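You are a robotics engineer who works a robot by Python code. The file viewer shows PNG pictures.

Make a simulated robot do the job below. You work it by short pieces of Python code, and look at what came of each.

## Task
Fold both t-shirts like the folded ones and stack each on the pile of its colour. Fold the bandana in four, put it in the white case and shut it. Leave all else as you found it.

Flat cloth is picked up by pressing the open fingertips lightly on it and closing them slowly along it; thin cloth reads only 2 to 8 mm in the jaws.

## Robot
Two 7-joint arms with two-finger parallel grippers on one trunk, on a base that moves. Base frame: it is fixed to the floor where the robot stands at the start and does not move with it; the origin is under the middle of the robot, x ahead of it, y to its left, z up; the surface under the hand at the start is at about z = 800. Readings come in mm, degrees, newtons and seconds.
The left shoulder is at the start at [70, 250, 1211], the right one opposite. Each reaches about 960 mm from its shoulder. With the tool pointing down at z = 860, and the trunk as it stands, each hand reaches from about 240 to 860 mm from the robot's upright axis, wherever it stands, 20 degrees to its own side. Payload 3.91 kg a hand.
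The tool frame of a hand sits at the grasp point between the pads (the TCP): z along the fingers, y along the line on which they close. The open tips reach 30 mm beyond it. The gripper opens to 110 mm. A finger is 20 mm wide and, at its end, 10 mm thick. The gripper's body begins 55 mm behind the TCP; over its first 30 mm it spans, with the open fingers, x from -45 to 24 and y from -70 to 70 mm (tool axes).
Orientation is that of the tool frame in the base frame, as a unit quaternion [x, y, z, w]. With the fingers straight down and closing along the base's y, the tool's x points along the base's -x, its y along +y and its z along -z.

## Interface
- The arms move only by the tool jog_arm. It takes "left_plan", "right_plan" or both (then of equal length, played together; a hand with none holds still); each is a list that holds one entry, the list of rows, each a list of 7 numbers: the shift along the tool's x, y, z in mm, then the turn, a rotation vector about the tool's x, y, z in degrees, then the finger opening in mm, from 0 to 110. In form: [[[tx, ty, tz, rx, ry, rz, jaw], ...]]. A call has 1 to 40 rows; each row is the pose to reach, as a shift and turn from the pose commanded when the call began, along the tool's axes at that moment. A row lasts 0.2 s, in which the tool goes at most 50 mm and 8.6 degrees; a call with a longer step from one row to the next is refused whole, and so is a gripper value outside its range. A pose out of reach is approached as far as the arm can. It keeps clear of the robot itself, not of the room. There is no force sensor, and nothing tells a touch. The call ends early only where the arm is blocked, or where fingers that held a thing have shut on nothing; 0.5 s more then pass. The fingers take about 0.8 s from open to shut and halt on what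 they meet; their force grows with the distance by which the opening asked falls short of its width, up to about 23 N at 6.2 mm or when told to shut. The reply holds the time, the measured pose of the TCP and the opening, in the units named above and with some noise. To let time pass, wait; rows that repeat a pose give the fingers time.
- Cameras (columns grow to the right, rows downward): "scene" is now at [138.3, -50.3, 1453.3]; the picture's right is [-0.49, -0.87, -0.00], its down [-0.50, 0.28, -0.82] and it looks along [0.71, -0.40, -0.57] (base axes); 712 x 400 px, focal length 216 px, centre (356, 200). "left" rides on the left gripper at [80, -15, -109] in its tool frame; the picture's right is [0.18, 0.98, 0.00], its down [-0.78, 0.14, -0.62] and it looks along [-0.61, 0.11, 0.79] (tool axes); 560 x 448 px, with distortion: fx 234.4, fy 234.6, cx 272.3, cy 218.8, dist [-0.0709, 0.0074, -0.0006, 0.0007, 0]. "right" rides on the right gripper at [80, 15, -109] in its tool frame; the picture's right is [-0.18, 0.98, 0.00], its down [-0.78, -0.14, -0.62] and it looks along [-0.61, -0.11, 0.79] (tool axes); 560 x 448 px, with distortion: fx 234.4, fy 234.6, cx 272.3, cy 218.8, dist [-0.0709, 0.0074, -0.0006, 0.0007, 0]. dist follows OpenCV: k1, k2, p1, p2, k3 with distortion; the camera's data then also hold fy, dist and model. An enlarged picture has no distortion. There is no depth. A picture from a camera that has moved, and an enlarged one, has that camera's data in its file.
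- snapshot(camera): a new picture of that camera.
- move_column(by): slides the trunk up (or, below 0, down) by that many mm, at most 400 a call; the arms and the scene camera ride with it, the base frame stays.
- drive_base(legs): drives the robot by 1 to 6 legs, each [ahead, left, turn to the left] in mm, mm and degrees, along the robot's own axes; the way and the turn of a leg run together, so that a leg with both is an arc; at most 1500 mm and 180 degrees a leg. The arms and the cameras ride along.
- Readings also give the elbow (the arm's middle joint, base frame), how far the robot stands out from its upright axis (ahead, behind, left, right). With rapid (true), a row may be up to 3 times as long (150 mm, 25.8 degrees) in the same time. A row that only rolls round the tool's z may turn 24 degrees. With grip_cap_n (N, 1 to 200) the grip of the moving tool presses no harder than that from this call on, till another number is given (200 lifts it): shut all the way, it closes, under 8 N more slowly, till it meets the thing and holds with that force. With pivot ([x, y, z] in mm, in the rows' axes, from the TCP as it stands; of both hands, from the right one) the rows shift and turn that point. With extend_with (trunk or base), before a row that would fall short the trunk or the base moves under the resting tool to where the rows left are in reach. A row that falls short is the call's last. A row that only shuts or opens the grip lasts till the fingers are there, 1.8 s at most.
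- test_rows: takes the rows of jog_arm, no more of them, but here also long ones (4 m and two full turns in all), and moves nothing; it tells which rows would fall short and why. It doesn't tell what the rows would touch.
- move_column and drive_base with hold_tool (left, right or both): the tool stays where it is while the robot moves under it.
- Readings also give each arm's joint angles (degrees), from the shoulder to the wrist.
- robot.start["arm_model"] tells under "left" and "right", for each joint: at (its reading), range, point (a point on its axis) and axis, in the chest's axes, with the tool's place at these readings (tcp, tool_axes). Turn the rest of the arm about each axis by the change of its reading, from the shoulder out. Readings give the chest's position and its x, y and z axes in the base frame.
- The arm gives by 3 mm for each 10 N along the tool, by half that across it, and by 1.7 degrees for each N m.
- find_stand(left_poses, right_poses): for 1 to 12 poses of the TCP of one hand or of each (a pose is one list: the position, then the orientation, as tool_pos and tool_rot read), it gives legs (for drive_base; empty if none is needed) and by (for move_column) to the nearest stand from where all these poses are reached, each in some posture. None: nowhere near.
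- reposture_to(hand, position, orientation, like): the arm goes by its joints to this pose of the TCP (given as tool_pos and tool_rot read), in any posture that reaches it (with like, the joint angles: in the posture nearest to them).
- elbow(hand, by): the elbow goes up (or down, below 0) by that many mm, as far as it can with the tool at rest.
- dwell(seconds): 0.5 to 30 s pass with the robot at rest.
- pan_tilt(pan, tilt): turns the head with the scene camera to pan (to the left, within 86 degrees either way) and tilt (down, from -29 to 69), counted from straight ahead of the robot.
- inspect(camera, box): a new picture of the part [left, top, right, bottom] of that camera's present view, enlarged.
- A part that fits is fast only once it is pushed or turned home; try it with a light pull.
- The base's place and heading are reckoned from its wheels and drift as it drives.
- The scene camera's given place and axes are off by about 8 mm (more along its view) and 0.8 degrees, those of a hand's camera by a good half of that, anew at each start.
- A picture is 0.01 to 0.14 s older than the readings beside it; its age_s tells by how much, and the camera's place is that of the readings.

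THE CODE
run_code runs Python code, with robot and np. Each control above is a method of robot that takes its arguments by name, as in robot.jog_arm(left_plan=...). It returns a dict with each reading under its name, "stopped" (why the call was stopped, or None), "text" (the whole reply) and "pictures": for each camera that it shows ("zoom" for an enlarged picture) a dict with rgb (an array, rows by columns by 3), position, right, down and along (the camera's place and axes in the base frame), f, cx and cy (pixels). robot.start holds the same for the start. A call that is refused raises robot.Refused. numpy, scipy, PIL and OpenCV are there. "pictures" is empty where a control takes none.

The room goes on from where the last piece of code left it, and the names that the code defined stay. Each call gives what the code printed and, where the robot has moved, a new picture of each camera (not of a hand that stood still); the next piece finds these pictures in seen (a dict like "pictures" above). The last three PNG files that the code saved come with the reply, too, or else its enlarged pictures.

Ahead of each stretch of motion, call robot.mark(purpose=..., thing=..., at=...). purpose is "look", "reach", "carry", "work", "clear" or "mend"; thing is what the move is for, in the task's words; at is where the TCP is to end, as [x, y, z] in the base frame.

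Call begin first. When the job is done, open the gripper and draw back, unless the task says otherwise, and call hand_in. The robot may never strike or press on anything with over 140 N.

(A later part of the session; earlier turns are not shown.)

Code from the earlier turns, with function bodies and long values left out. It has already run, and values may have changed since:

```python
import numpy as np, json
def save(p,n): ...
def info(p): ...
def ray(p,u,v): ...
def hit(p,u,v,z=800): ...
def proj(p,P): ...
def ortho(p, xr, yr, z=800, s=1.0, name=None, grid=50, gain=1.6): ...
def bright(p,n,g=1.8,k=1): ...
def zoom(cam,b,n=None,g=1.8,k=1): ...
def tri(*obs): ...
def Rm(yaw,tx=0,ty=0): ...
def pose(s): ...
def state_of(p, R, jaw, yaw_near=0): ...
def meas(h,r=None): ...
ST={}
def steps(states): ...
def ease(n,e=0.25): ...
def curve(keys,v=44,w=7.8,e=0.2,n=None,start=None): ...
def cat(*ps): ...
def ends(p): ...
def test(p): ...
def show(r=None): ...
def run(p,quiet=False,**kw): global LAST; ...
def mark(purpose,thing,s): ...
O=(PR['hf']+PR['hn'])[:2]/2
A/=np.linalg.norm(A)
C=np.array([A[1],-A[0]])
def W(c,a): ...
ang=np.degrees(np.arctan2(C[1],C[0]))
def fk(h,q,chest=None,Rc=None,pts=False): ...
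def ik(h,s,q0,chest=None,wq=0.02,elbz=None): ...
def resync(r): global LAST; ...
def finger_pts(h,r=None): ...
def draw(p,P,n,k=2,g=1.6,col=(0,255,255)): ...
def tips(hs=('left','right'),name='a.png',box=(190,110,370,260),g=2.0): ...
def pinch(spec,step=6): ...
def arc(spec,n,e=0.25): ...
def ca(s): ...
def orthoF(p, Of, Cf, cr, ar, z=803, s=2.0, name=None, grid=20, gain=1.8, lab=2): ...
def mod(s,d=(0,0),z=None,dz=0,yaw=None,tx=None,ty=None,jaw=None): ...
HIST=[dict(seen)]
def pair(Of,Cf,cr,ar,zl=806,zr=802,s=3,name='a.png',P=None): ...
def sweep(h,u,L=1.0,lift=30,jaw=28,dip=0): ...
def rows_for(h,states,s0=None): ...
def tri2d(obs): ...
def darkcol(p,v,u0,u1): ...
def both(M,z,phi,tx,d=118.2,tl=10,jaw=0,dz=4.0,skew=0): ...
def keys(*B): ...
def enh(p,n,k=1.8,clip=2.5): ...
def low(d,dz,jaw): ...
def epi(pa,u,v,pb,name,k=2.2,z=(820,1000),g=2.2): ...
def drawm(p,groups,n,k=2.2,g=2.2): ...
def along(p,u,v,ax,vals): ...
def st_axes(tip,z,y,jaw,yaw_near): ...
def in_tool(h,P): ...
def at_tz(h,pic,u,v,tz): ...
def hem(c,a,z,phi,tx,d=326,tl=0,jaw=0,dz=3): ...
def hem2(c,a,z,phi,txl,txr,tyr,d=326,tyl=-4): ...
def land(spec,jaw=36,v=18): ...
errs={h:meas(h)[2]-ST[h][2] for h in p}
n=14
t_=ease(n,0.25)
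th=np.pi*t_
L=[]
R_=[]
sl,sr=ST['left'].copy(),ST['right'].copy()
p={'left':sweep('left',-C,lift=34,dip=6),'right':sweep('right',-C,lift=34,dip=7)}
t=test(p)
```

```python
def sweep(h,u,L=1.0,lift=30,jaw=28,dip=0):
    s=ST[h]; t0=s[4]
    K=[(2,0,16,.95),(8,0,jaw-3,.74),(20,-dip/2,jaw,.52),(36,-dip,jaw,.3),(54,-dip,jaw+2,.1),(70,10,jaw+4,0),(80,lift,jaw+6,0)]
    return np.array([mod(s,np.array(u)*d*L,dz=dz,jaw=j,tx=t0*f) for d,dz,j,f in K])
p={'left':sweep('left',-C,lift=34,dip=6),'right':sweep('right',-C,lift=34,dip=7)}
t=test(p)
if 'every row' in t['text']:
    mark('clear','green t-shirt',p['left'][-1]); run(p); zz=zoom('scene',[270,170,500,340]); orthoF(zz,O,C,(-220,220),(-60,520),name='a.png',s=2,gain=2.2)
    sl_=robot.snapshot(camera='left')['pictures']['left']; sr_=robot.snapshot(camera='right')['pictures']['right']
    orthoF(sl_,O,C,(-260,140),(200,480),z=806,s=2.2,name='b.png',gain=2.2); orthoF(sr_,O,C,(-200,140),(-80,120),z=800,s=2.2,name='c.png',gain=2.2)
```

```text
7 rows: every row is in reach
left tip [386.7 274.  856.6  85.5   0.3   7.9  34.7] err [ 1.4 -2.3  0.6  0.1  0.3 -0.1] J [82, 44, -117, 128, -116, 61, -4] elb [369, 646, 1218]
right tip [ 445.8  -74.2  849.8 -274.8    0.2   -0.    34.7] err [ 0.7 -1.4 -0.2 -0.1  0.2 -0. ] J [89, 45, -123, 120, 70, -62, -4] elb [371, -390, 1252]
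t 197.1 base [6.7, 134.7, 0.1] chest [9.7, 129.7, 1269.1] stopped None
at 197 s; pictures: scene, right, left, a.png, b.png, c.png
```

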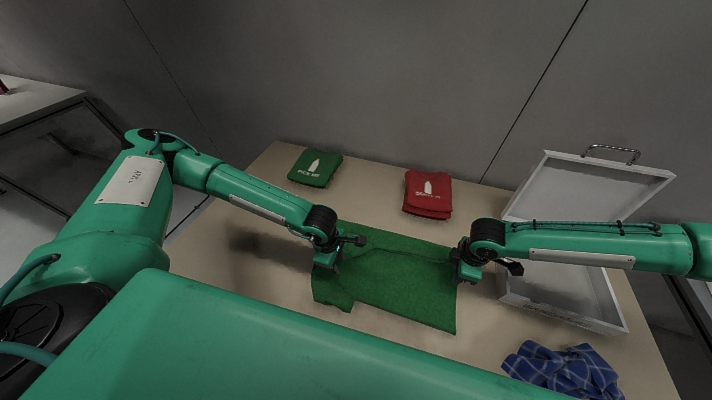

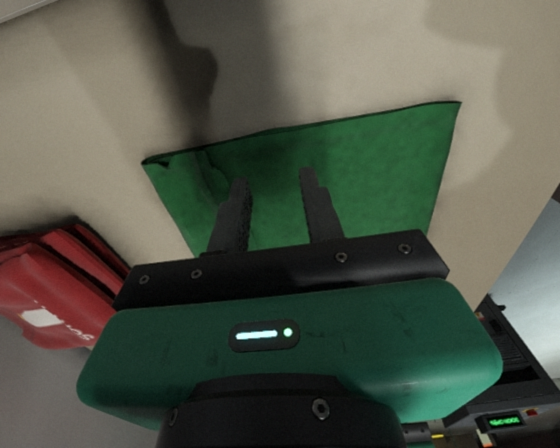

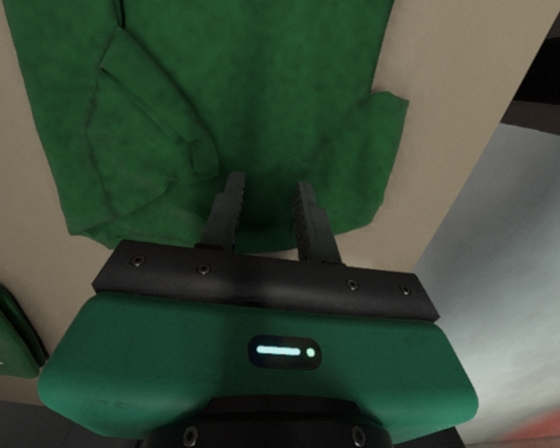

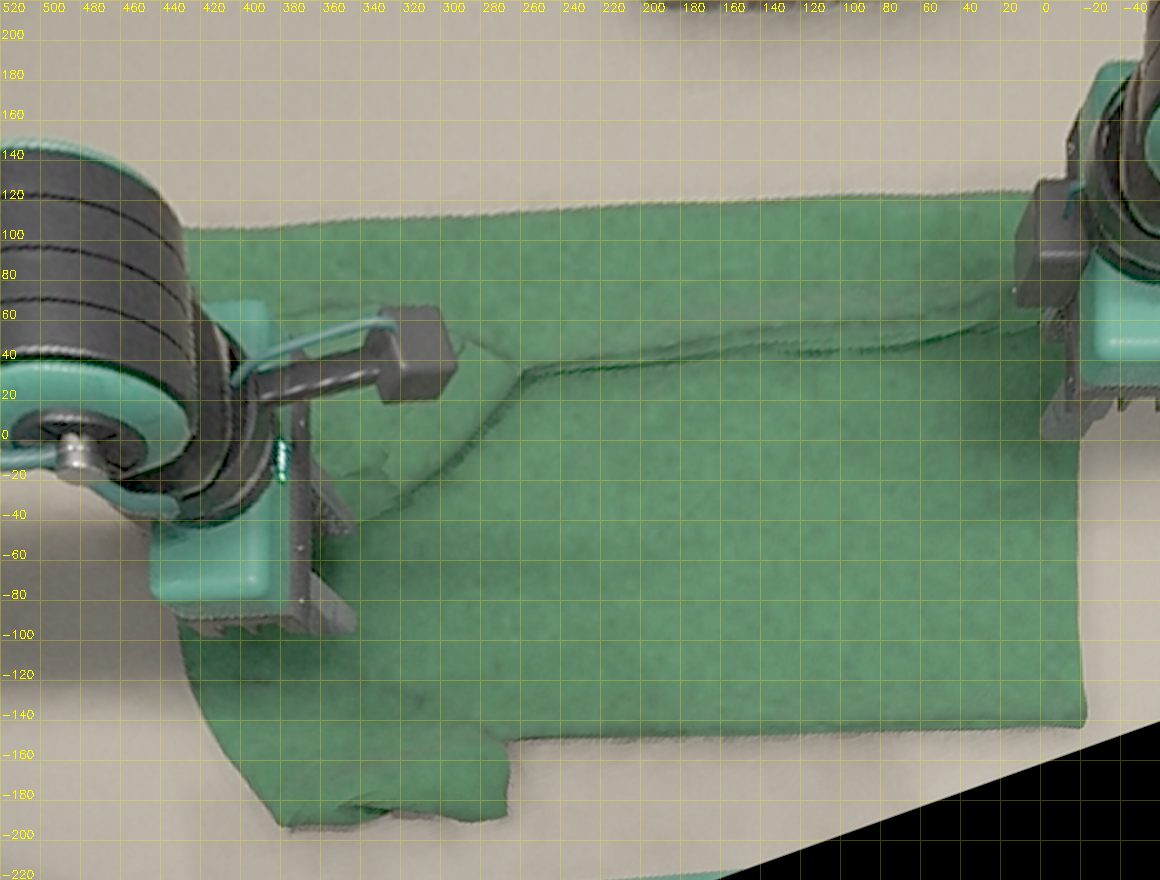

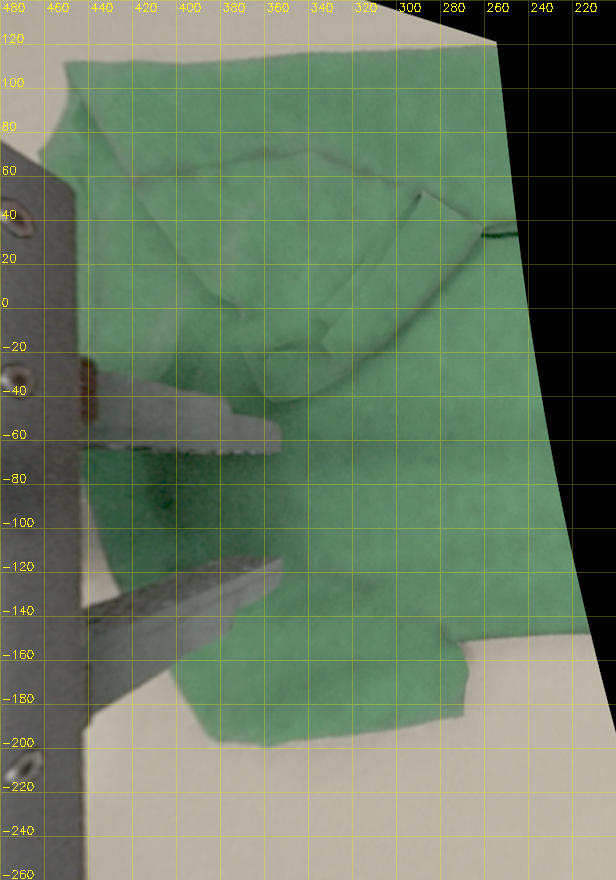

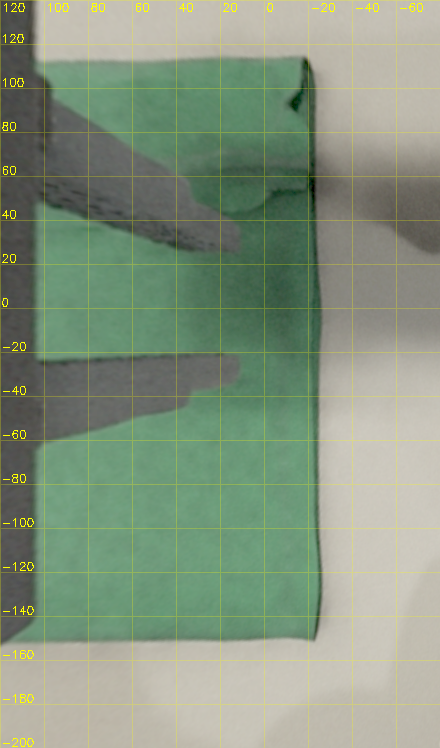

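```python
HIST.append(dict(seen))
gl=W(-174,358); gr=W(-126,0)
p=curve({'left':[[*W(-162,356),845,90+ang,0,2,36],[*gl,820,90+ang,0,0,36],[*gl,802,90+ang,0,0,36]],'right':[[*W(-112,0),836,-270+ang,0,0,36],[*gr,814,-270+ang,0,0,36],[*gr,797,-270+ang,0,0,36]]},v=28,e=0.35)
t=test(p)
if 'every row' in t['text']:
    mark('reach','green t-shirt',p['left'][-1]); run(p); tips(box=(200,135,350,240),name='a.png')
    errs={h:meas(h)[2]-ST[h][2] for h in p}; print(errs)
    if min(errs.values())>1.5:
        p=pinch({h:(18*C,meas(h)[2]-3.5) for h in p}); mark('work','green t-shirt',p['left'][-1]); run(p); tips(box=(200,135,350,240),name='b.png')
```

```text
9 rows: every row is in reach
left tip [301.2 294.9 804.   85.5   0.1  -0.1  34.7] err [ 0.5 -2.2  2.   0.2  0.1 -0.1] J [73, 41, -124, 133, -133, 69, 10] elb [372, 629, 1169]
right tip [ 320.   -64.7  801.1 -274.6    0.3    0.1   34.7] err [ 0.5 -1.2  4.1  0.   0.3  0.1] J [75, 46, -125, 132, 48, -66, 14] elb [352, -396, 1183]
t 199.2 base [6.7, 134.7, 0.1] chest [7.7, 130.0, 1269.5] stopped None
{'left': np.float64(2.0000600121225034), 'right': np.float64(4.100600048603951)}
left tip [318.3 293.1 803.8  85.4  -0.1   0.2   7. ] err [-0.4 -2.6  3.3  0.  -0.1  0.2] J [74, 41, -123, 131, -130, 68, 8] elb [374, 628, 1174]
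right tip [ 336.1  -65.6  801.4 -274.6   -0.3   -0.3    4.7] err [-1.2 -0.6  3.8  0.  -0.3 -0.3] J [76, 46, -124, 130, 51, -65, 10] elb [353, -397, 1189]
t 200.9 base [6.6, 134.8, 0.1] chest [7.0, 130.2, 1268.8] stopped None
at 201 s; pictures: scene, right, left, a.png, b.png
```

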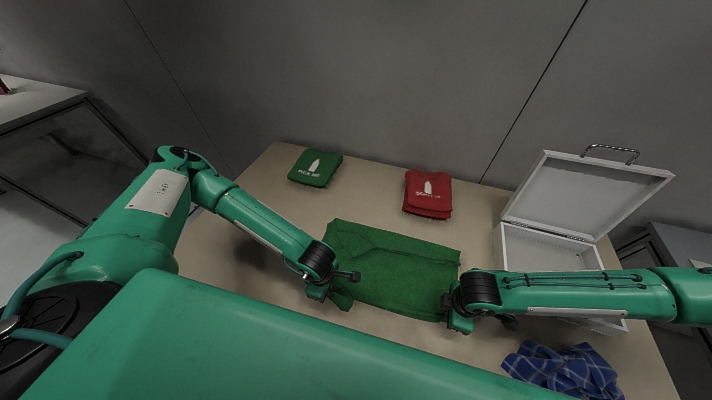

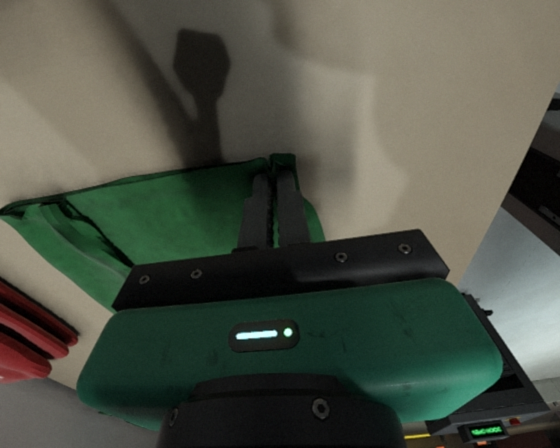

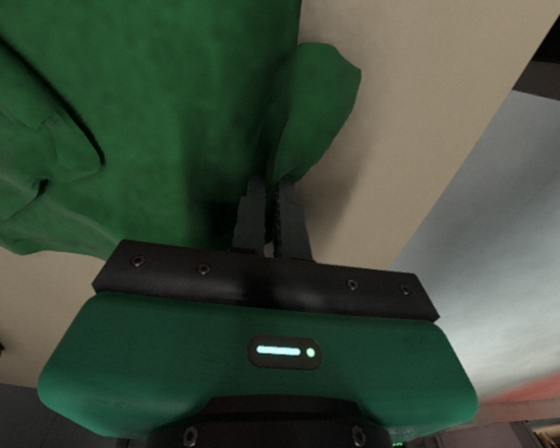

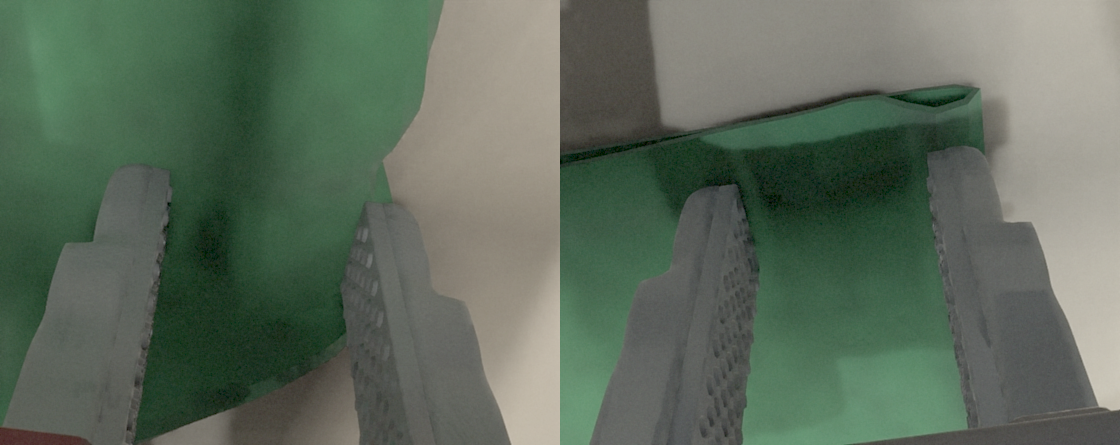

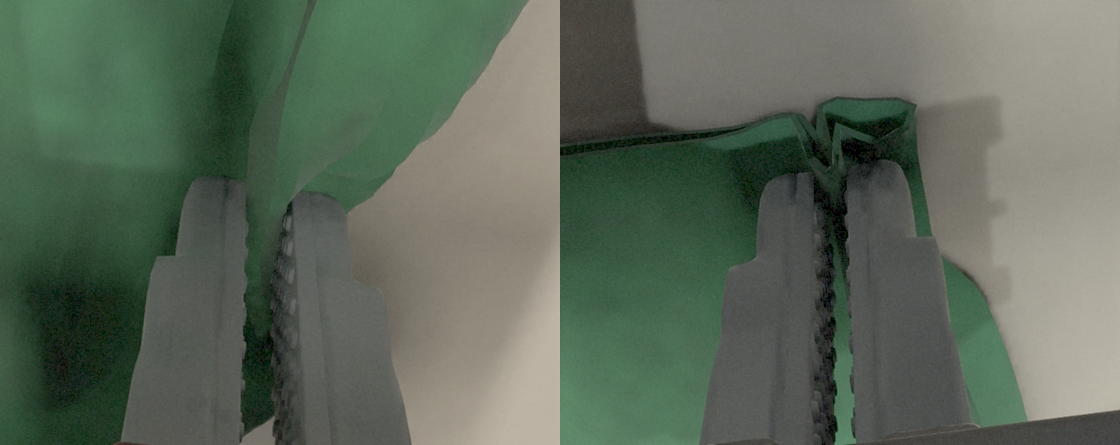

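```python
eL=[*W(-2,357),826,90+ang,-30,0,0]; eR=[*W(-44,1),816,-270+ang,-33,0,0]
p=arc({'left':(eL,66),'right':(eR,31)},11); t=test(p)
if 'every row' in t['text']:
    mark('work','green t-shirt',eL); run(p); zz=zoom('scene',[270,170,500,340]); orthoF(zz,O,C,(-160,200),(-60,520),name='a.png',s=2,gain=2.2)
```

```text
11 rows: every row is in reach
left tip [473.2 279.6 826.3  85.6 -29.8  -0.    6.2] err [ 1.2 -2.5  0.3  0.3  0.2 -0. ] J [79, 29, -112, 90, -75, 79, -38] elb [424, 561, 1192]
right tip [ 401.6  -70.6  815.9 -274.5  -32.9   -0.3    2.7] err [ 0.3 -1.4 -0.1  0.1  0.1 -0.3] J [78, 41, -117, 102, 105, -72, -31] elb [383, -366, 1198]
t 203.7 base [6.7, 134.7, 0.1] chest [10.2, 129.6, 1270.1] stopped None
at 204 s; pictures: scene, right, left, a.png
```

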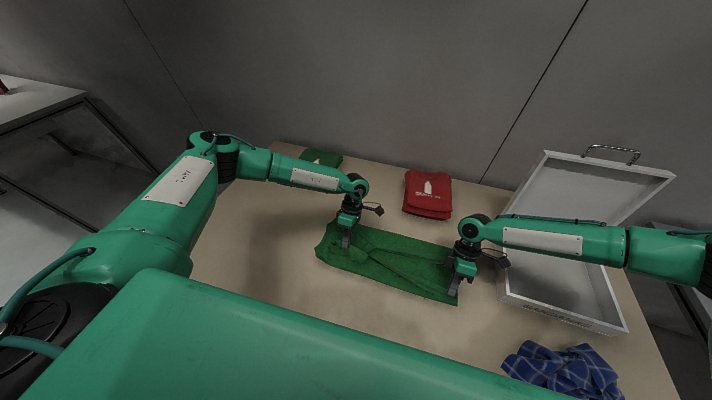

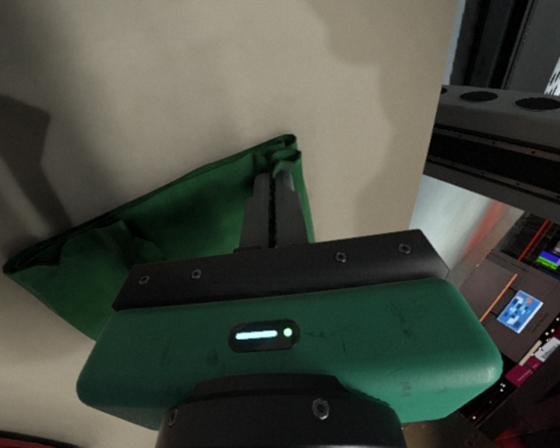

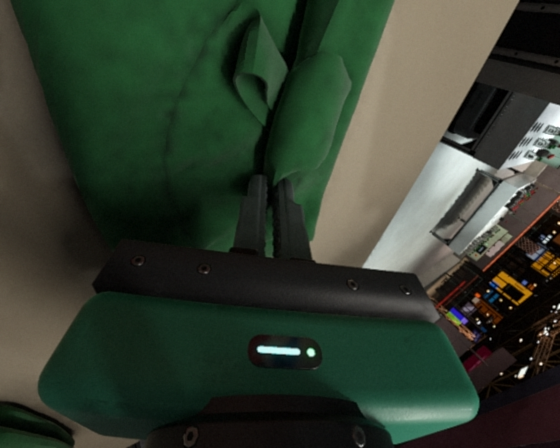

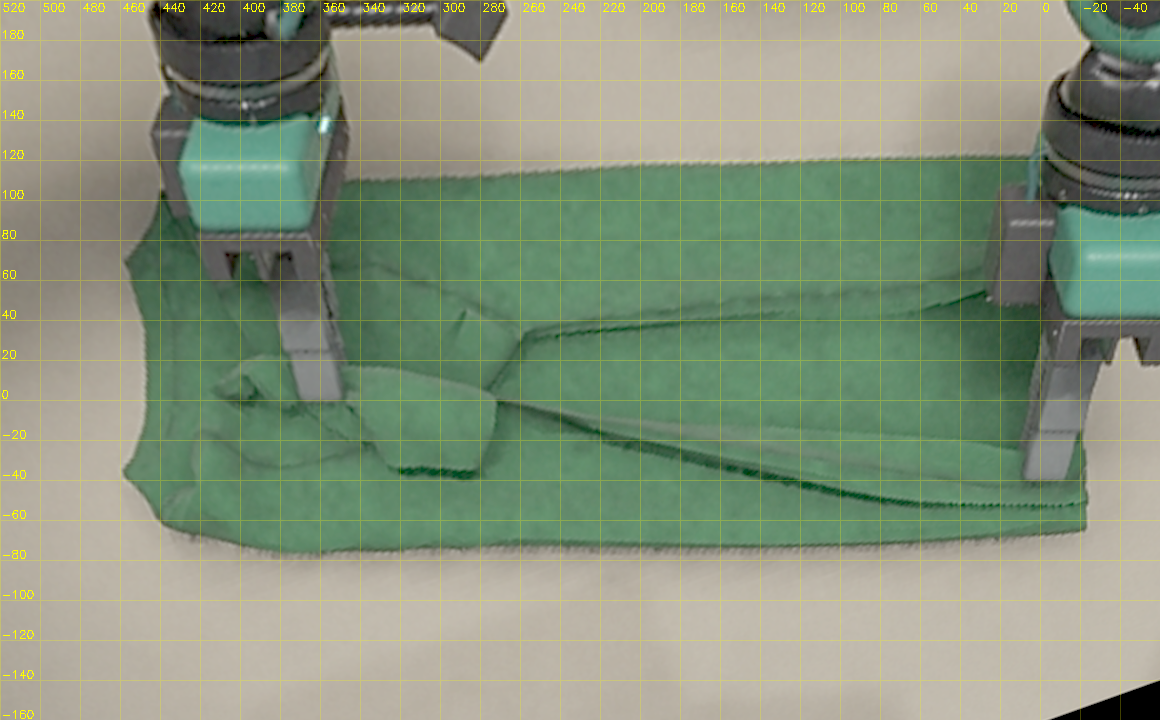

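```python
HIST.append(dict(seen))
p={'left':sweep('left',C,lift=36,dip=8),'right':sweep('right',C,L=0.95,lift=36,dip=8)}
t=test(p)
if 'every row' in t['text']:
    mark('clear','green t-shirt',p['left'][-1]); run(p); zz=zoom('scene',[290,200,490,320]); orthoF(zz,O,C,(-160,200),(-60,520),name='a.png',s=2,gain=2.2); enh(zz,'b.png',k=2)
```

```text
7 rows: every row is in reach
left tip [552.8 273.7 862.9  85.2   0.1   0.1  34.7] err [ 1.  -2.   0.9 -0.1  0.1  0.1] J [87, 33, -114, 102, -99, 65, -24] elb [418, 584, 1241]
right tip [ 477.7  -76.8  851.6 -274.8    0.1   -0.1   34.7] err [ 0.8 -1.4 -0.4 -0.1  0.1 -0.1] J [88, 45, -120, 116, 74, -63, -10] elb [372, -388, 1248]
t 205.9 base [6.7, 134.7, 0.1] chest [10.4, 129.7, 1268.5] stopped None
at 206 s; pictures: scene, right, left, a.png, b.png
```

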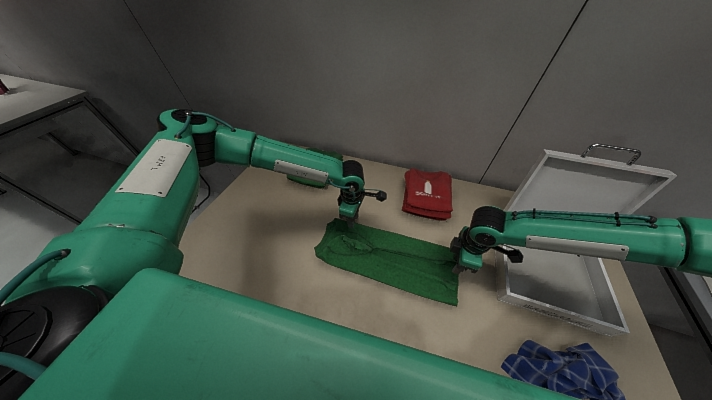

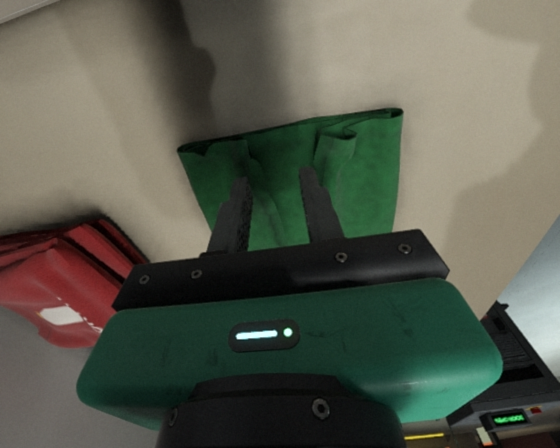

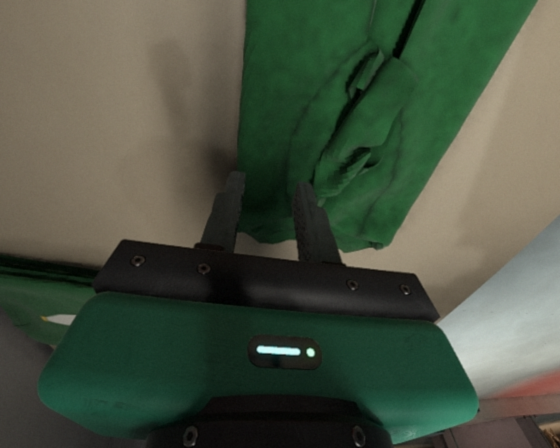

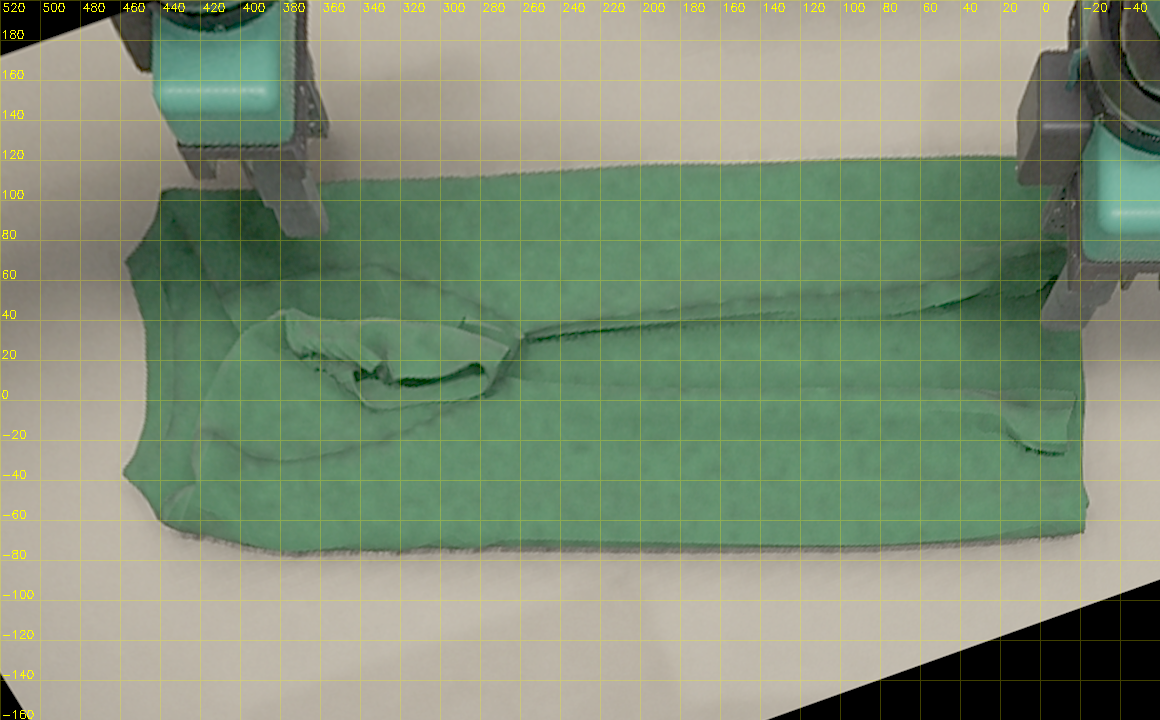

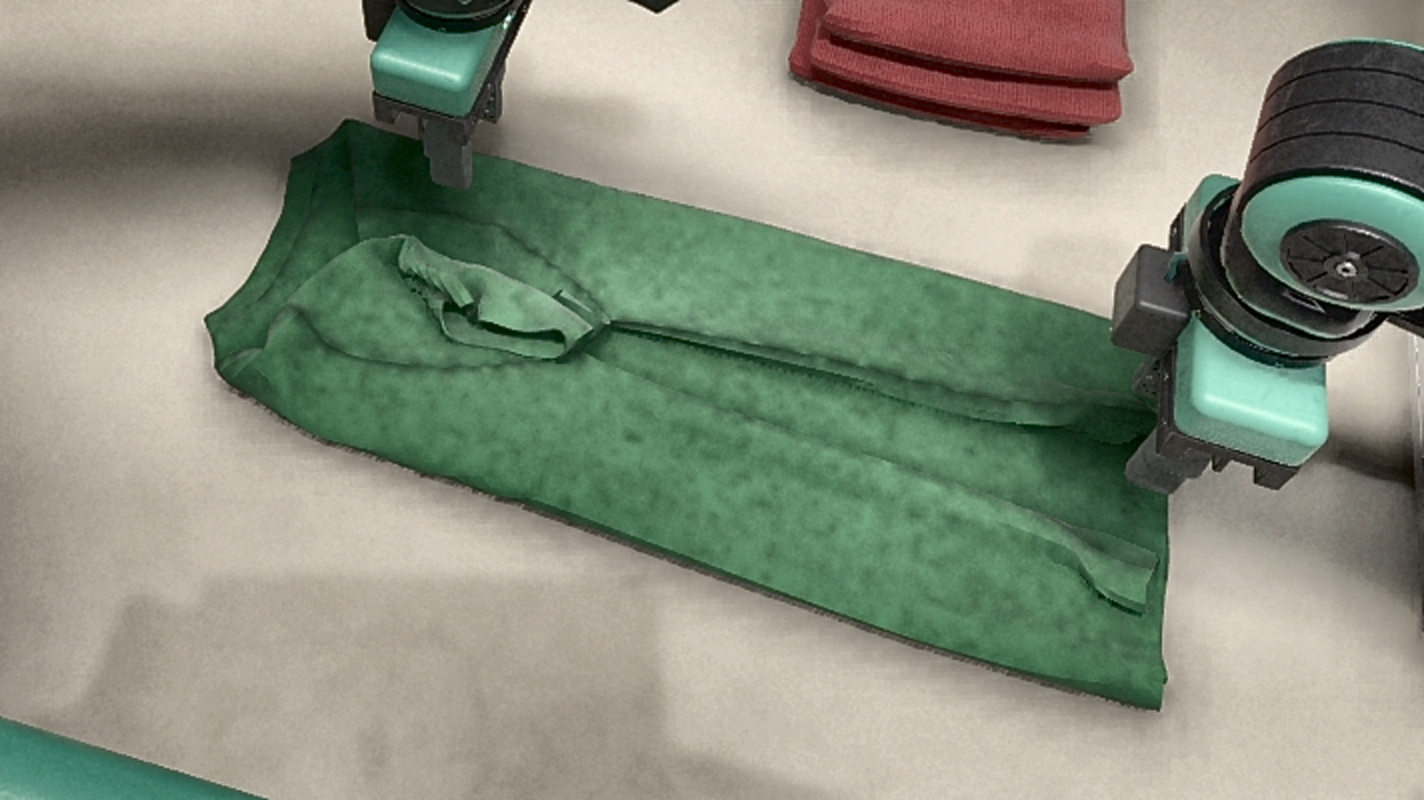

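```python
HIST.append(dict(seen))
hr=[*W(-48,4),845,-360+ang,0,-1,38]
p1=curve({'left':[[*W(0,335),862,160+ang,0,0,40],[*W(-28,325),835,180+ang,0,0,40],[*W(-24,325),819,180+ang,0,0,40]],'right':[[*W(-20,2),856,-340+ang,0,0,38],hr,hr]},w=8,e=0.2)
p2=curve({'left':[[*W(62,325),818,180+ang,0,0,40],[*W(88,300),862,180+ang,0,0,40]],'right':[hr,hr]},v=24,e=0.25,start=ends(p1))
p=cat(p1,p2); t=test(p)
if 'every row' in t['text']:
    mark('work','green t-shirt',p['left'][-1]); run(p); zz=zoom('scene',[290,200,490,320]); enh(zz,'b.png',k=2)
```

```text
24 rows: every row is in reach
left tip [558.3 216.  861.8 175.3   0.1  -0.   41. ] err [ 1.2 -2.1 -0.2 -0.   0.1 -0. ] J [81, 27, -106, 97, -101, 72, 69] elb [434, 545, 1206]
right tip [ 398.   -67.6  844.9 -364.6   -0.    -0.8   37.4] err [ 0.5 -1.7 -0.1  0.1 -0.   0.2] J [77, 49, -113, 127, 61, -70, 90] elb [343, -410, 1199]
t 211.3 base [6.7, 134.7, 0.1] chest [10.0, 129.4, 1268.9] stopped None
at 211 s; pictures: scene, right, left, b.png
```

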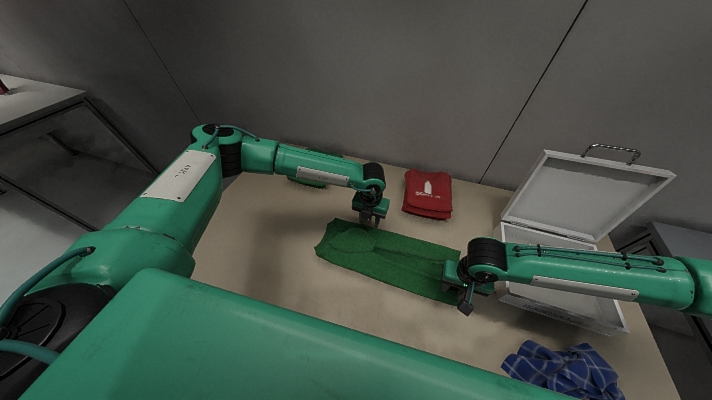

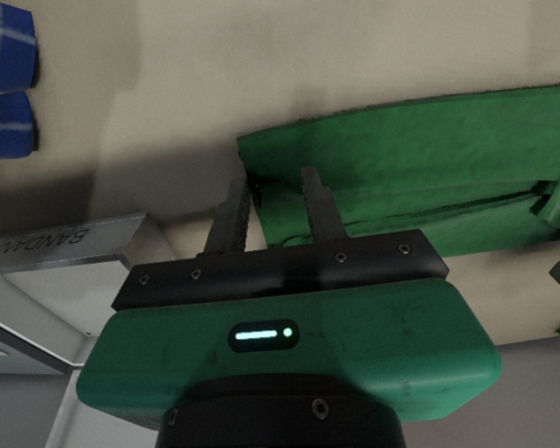

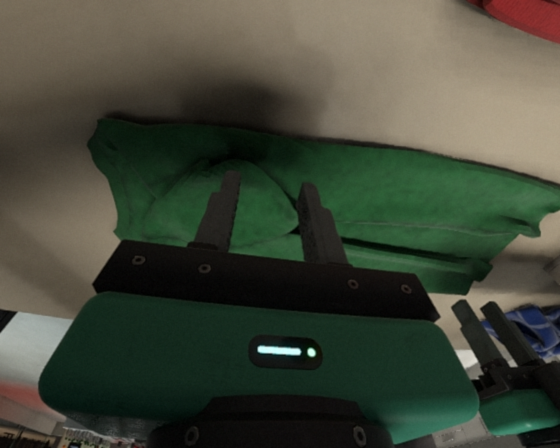

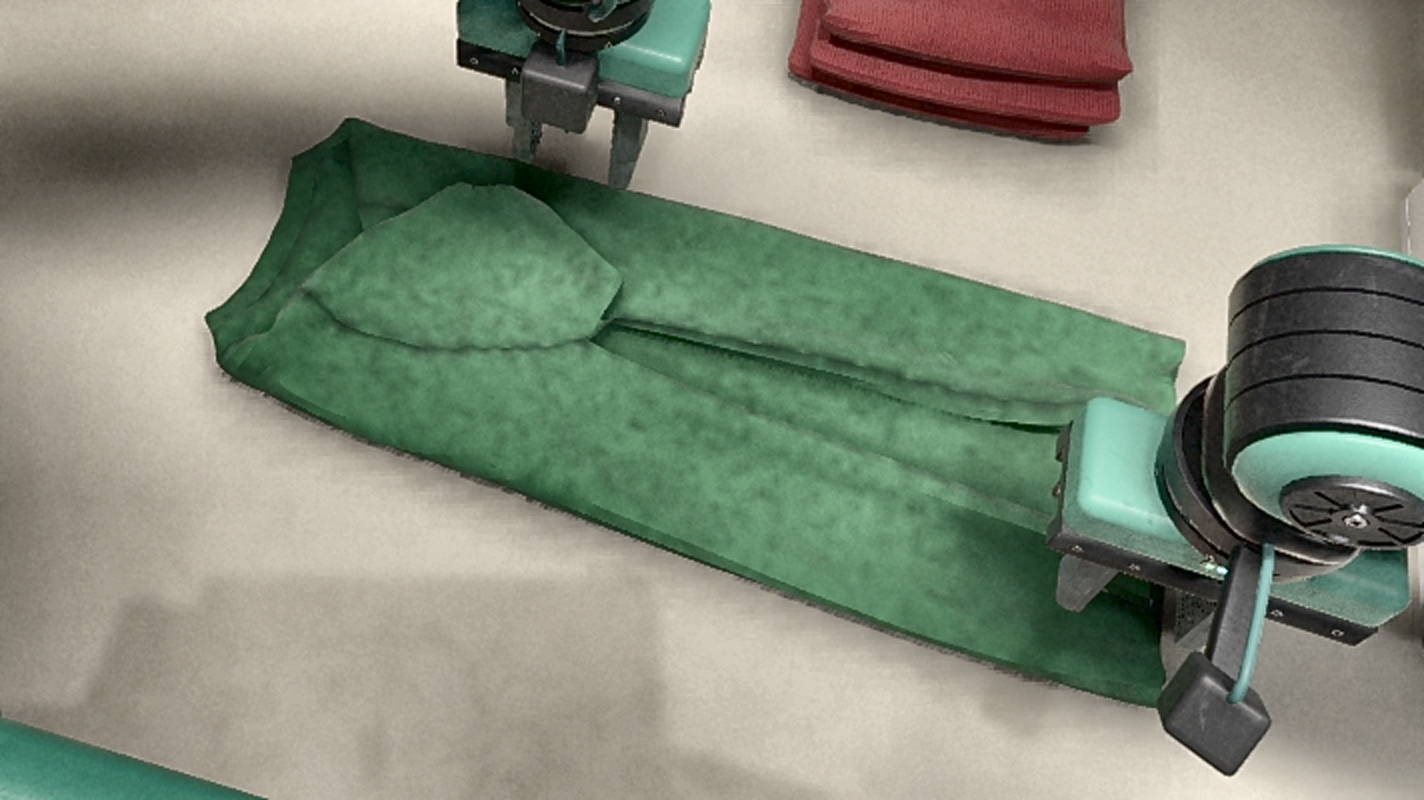

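```python
HIST.append(dict(seen))
p=curve({'left':[[*W(94,110),862,180+ang,0,0,38],[*W(96,4),846,180+ang,0,0,38]]},e=0.25); t=test(p)
if 'every row' in t['text']:
    mark('reach','green t-shirt',p['left'][-1]); run(p); pair(O,C,(-110,150),(-80,120),s=3)
```

```text
10 rows: every row is in reach
left tip [543.1 -79.6 846.1 175.3   0.1  -0.   37.8] err [ 2.1 -2.   0.1 -0.   0.1 -0. ] J [75, -14, -103, 62, -99, 75, 73] elb [445, 267, 1166]
right tip [ 398.   -68.   844.8 -364.6   -0.    -0.8   37.4] err [ 0.5 -2.1 -0.2  0.1 -0.   0.2] J [77, 49, -113, 127, 61, -71, 90] elb [344, -409, 1199]
t 214.5 base [6.7, 134.7, 0.1] chest [10.1, 127.7, 1267.8] stopped None
at 214 s; pictures: scene, left, a.png
```

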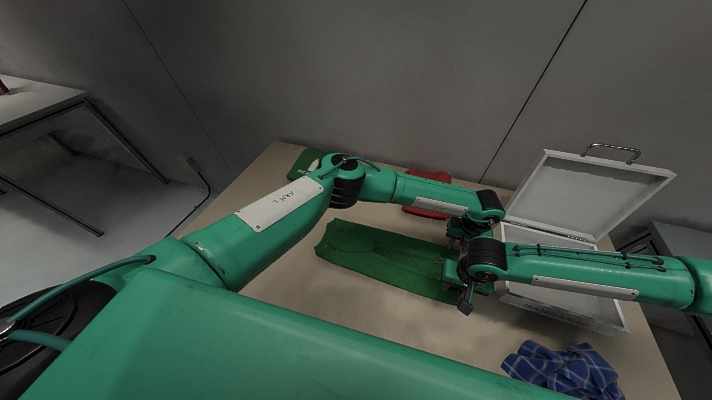

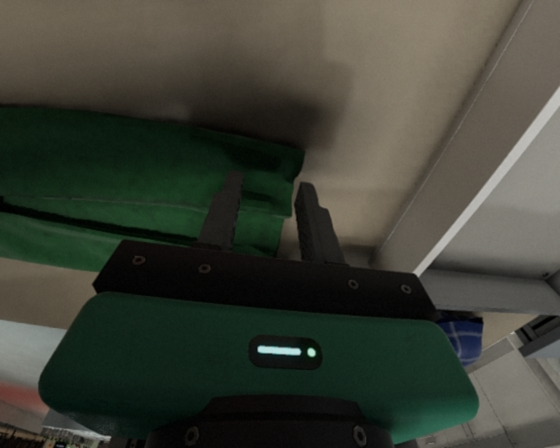

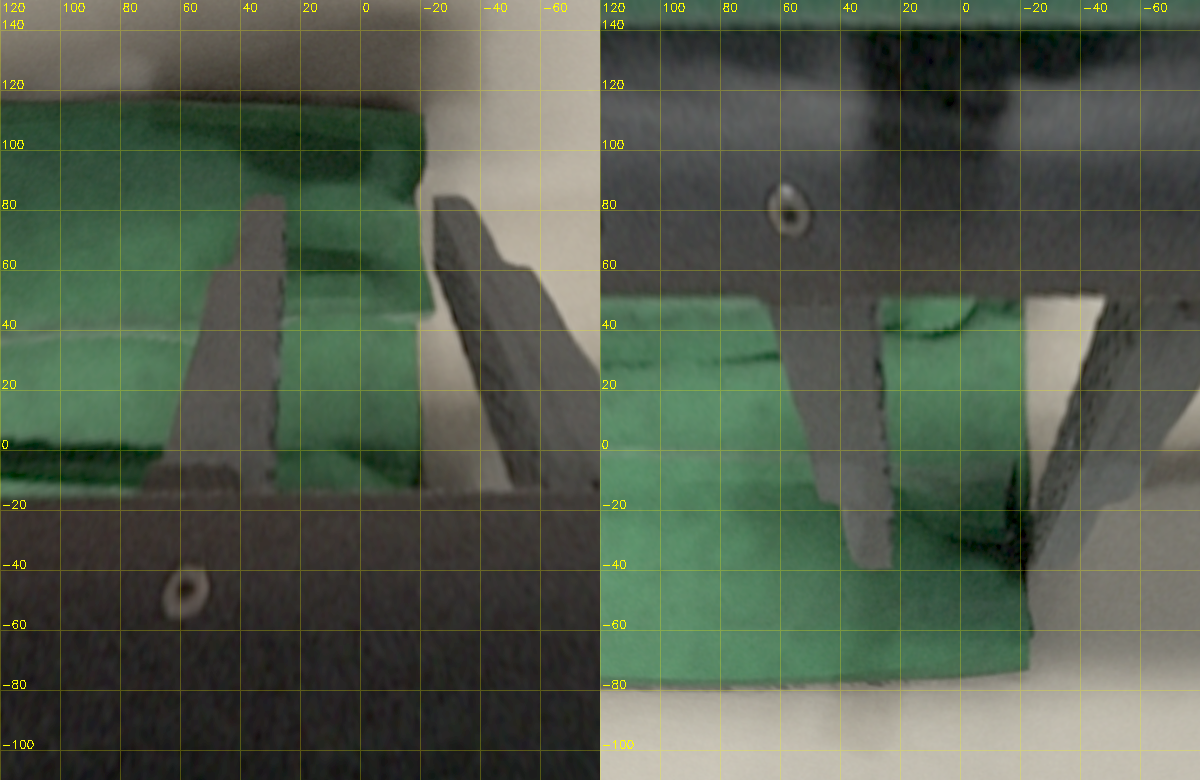

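```python
p=land({'left':(W(87,8),802),'right':(W(-51,6),798)},jaw=38)
mark('reach','green t-shirt',p['left'][-1]); run(p,quiet=True)
errs={h:meas(h)[2]-ST[h][2] for h in p}; print(errs)
if min(errs.values())>1.5:
    p=pinch({h:(18*A,meas(h)[2]-4) for h in p}); mark('work','green t-shirt',p['left'][-1]); r=run(p); tips(box=(200,135,350,240),name='b.png')
    if min(r['left_opening'],r['right_opening'])>3:
        eL=[*W(80,400),830,180+ang,-28,0,0]; eR=[*W(-58,398),826,-360+ang,28,-1,0]
        pa=arc({'left':(eL,140),'right':(eR,140)},19); t=test(pa)
        if 'every row' in t['text']:
            mark('work','green t-shirt',eL); run(pa); pair(O,C,(-110,150),(160,480),s=2,zl=815,zr=811); zz=zoom('scene',[290,190,470,330]); orthoF(zz,O,C,(-140,180),(120,480),name='c.png',s=2,z=810,gain=2.2)
```

```text
{'left': np.float64(5.000120037931993), 'right': np.float64(4.904381428345573)}
left tip [534.5 -58.7 807.3 175.5  -0.   -0.1   6.2] err [ 0.7 -3.7  4.3  0.2 -0.  -0.1] J [72, -11, -105, 63, -101, 72, 74] elb [443, 283, 1146]
right tip [ 397.2  -48.3  803.  -364.5    0.3   -1.     5.5] err [ 1.1 -2.6  4.1  0.2  0.3 -0. ] J [72, 44, -114, 122, 57, -69, 92] elb [359, -385, 1170]
t 222.5 base [6.7, 134.7, 0.1] chest [8.0, 127.8, 1268.9] stopped None
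19 rows: right hand would fall short: row 16, 17, 18, 19 (row 16: the arm would meet the robot's body; short by 9.0 mm and 1.0 degrees; no clear posture reaches the last pose from here; it does with the base 71.0 mm ahead and 71.0 to the left; it does with the tool turned by [15.0, -1.0, 0.0] degrees about the base axes; with extend_with the robot looks for a place from which the rows are in reach)
at 223 s; pictures: scene, right, left, b.png
```

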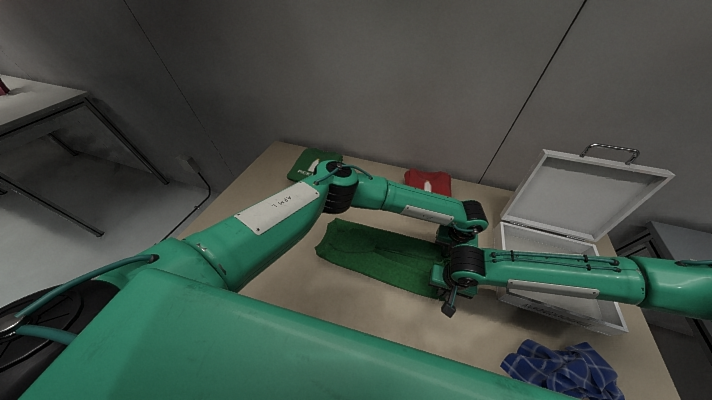

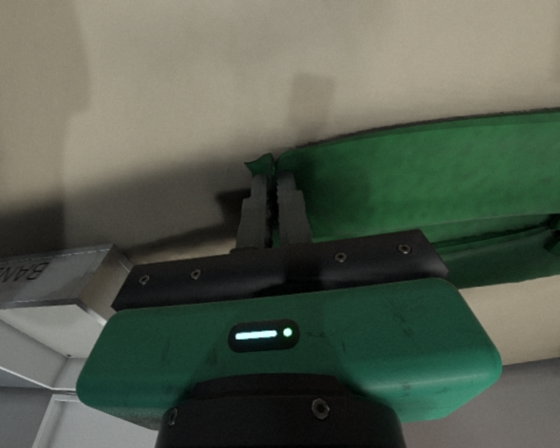

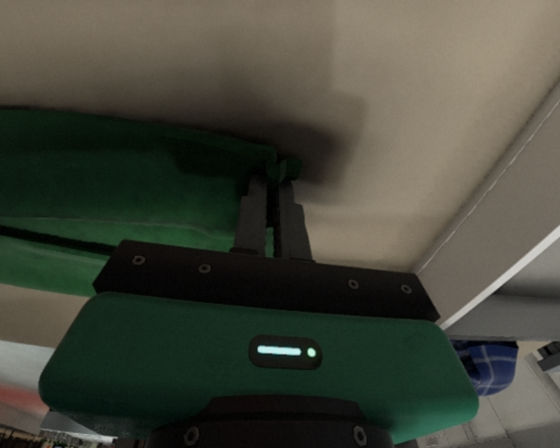

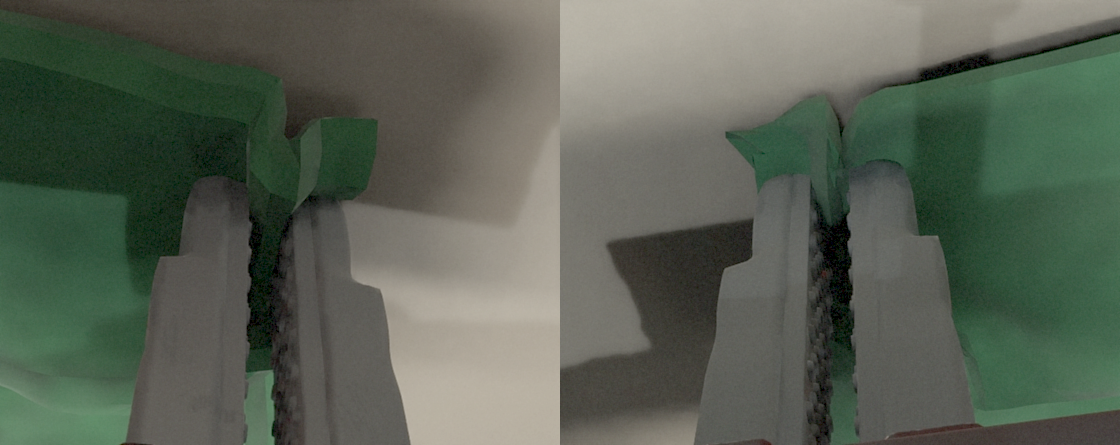

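```python
for txr in(18,14,8):
    eR=[*W(-58,398),825,-360+ang,txr,-1,0]
    pa=arc({'left':(eL,140),'right':(eR,140)},19)
    old=dict(ST); ST.update(ends(pa)); ps={h:sweep(h,A,L=0.9,lift=40,dip=4) for h in pa}; ST.update(old)
    t=test(cat(pa,ps))
    if 'every row' in t['text']:
        print(txr); mark('work','green t-shirt',eL); run(pa); pair(O,C,(-110,150),(160,480),s=2,zl=815,zr=811); zz=zoom('scene',[290,190,470,330]); orthoF(zz,O,C,(-140,180),(120,480),name='c.png',s=2,z=810,gain=2.2); break
```

```text
26 rows: every row is in reach
18
left tip [558.  316.6 830.3 175.2 -27.9   0.1   5.5] err [ 0.7 -1.8  0.3 -0.1  0.1  0.1] J [66, 50, -94, 96, -84, 52, 34] elb [325, 671, 1157]
right tip [ 420.9  326.   825.3 -364.8   17.6   -1.2    2.3] err [ 1.3 -1.6  0.3 -0.2 -0.4 -0.2] J [72, -20, -109, 69, 79, -90, 98] elb [423, 37, 1150]
t 227.5 base [6.7, 134.7, 0.1] chest [9.8, 132.5, 1269.4] stopped None
at 227 s; pictures: scene, right, left, a.png, c.png
```

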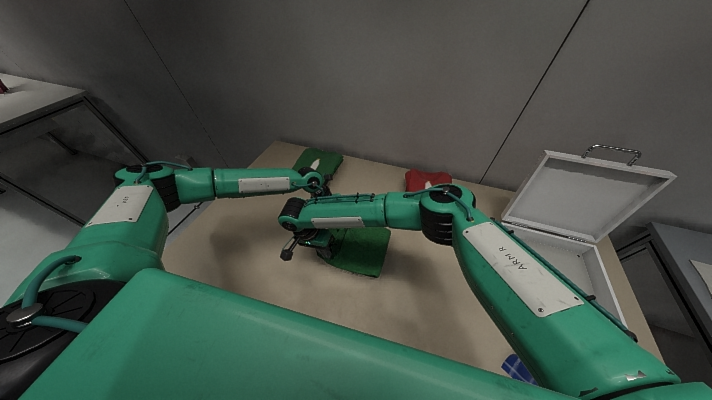

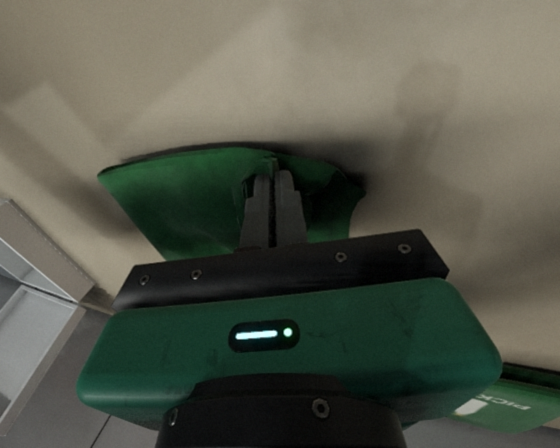

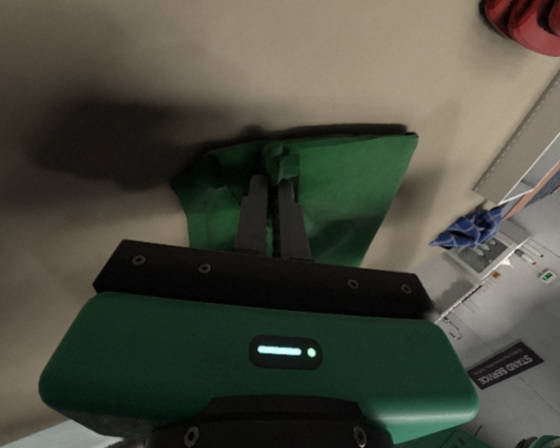

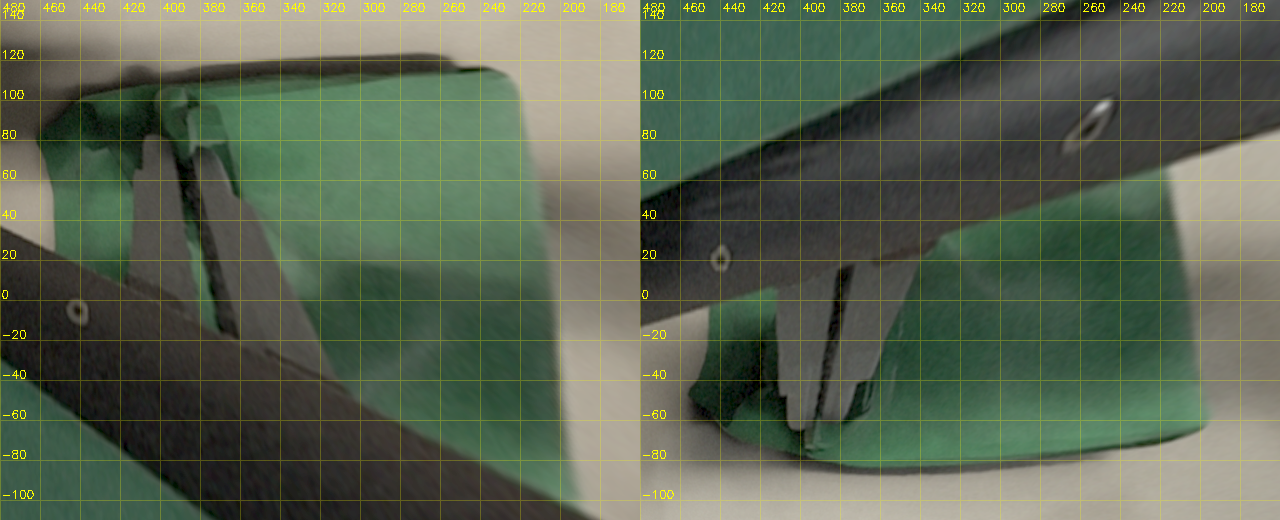

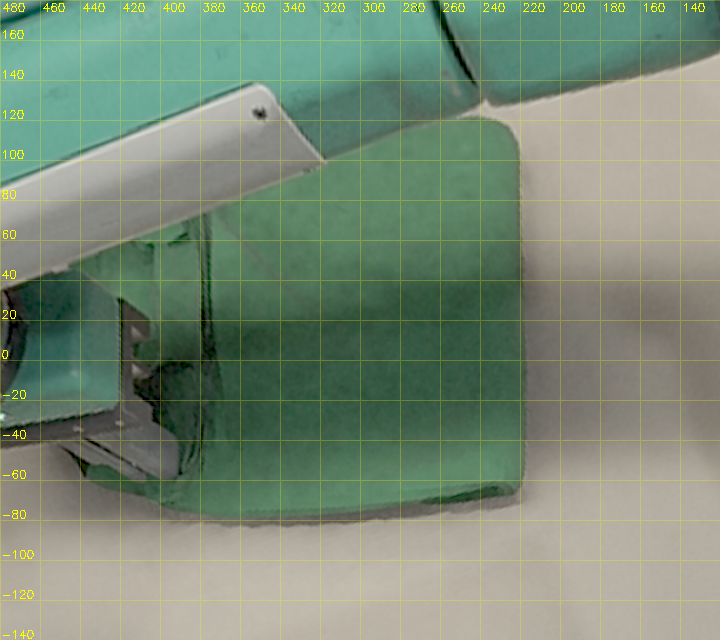

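```python
HIST.append(dict(seen))
p={h:sweep(h,A,L=0.9,lift=40,dip=5) for h in('left','right')}; t=test(p)
if 'every row' in t['text']:
    mark('clear','green t-shirt',p['left'][-1]); run(p); zz=zoom('scene',[305,210,410,295]); enh(zz,'a.png',k=2); orthoF(zz,O,C,(-140,180),(160,500),name='c.png',s=2,z=812,gain=2.2)
```

```text
7 rows: every row is in reach
left tip [563.5 388.2 870.2 175.5   0.1  -0.   34.3] err [ 0.4 -2.   0.2  0.2  0.1 -0. ] J [79, 48, -102, 102, -102, 72, 52] elb [349, 666, 1212]
right tip [ 426.2  397.6  864.7 -364.8    0.1   -0.9   35.1] err [ 0.7 -1.7 -0.3 -0.1  0.1  0.1] J [74, -20, -103, 72, 76, -79, 100] elb [430, 33, 1164]
t 229.8 base [6.7, 134.7, 0.1] chest [9.7, 132.9, 1269.6] stopped None
at 230 s; pictures: scene, right, left, a.png, c.png
```

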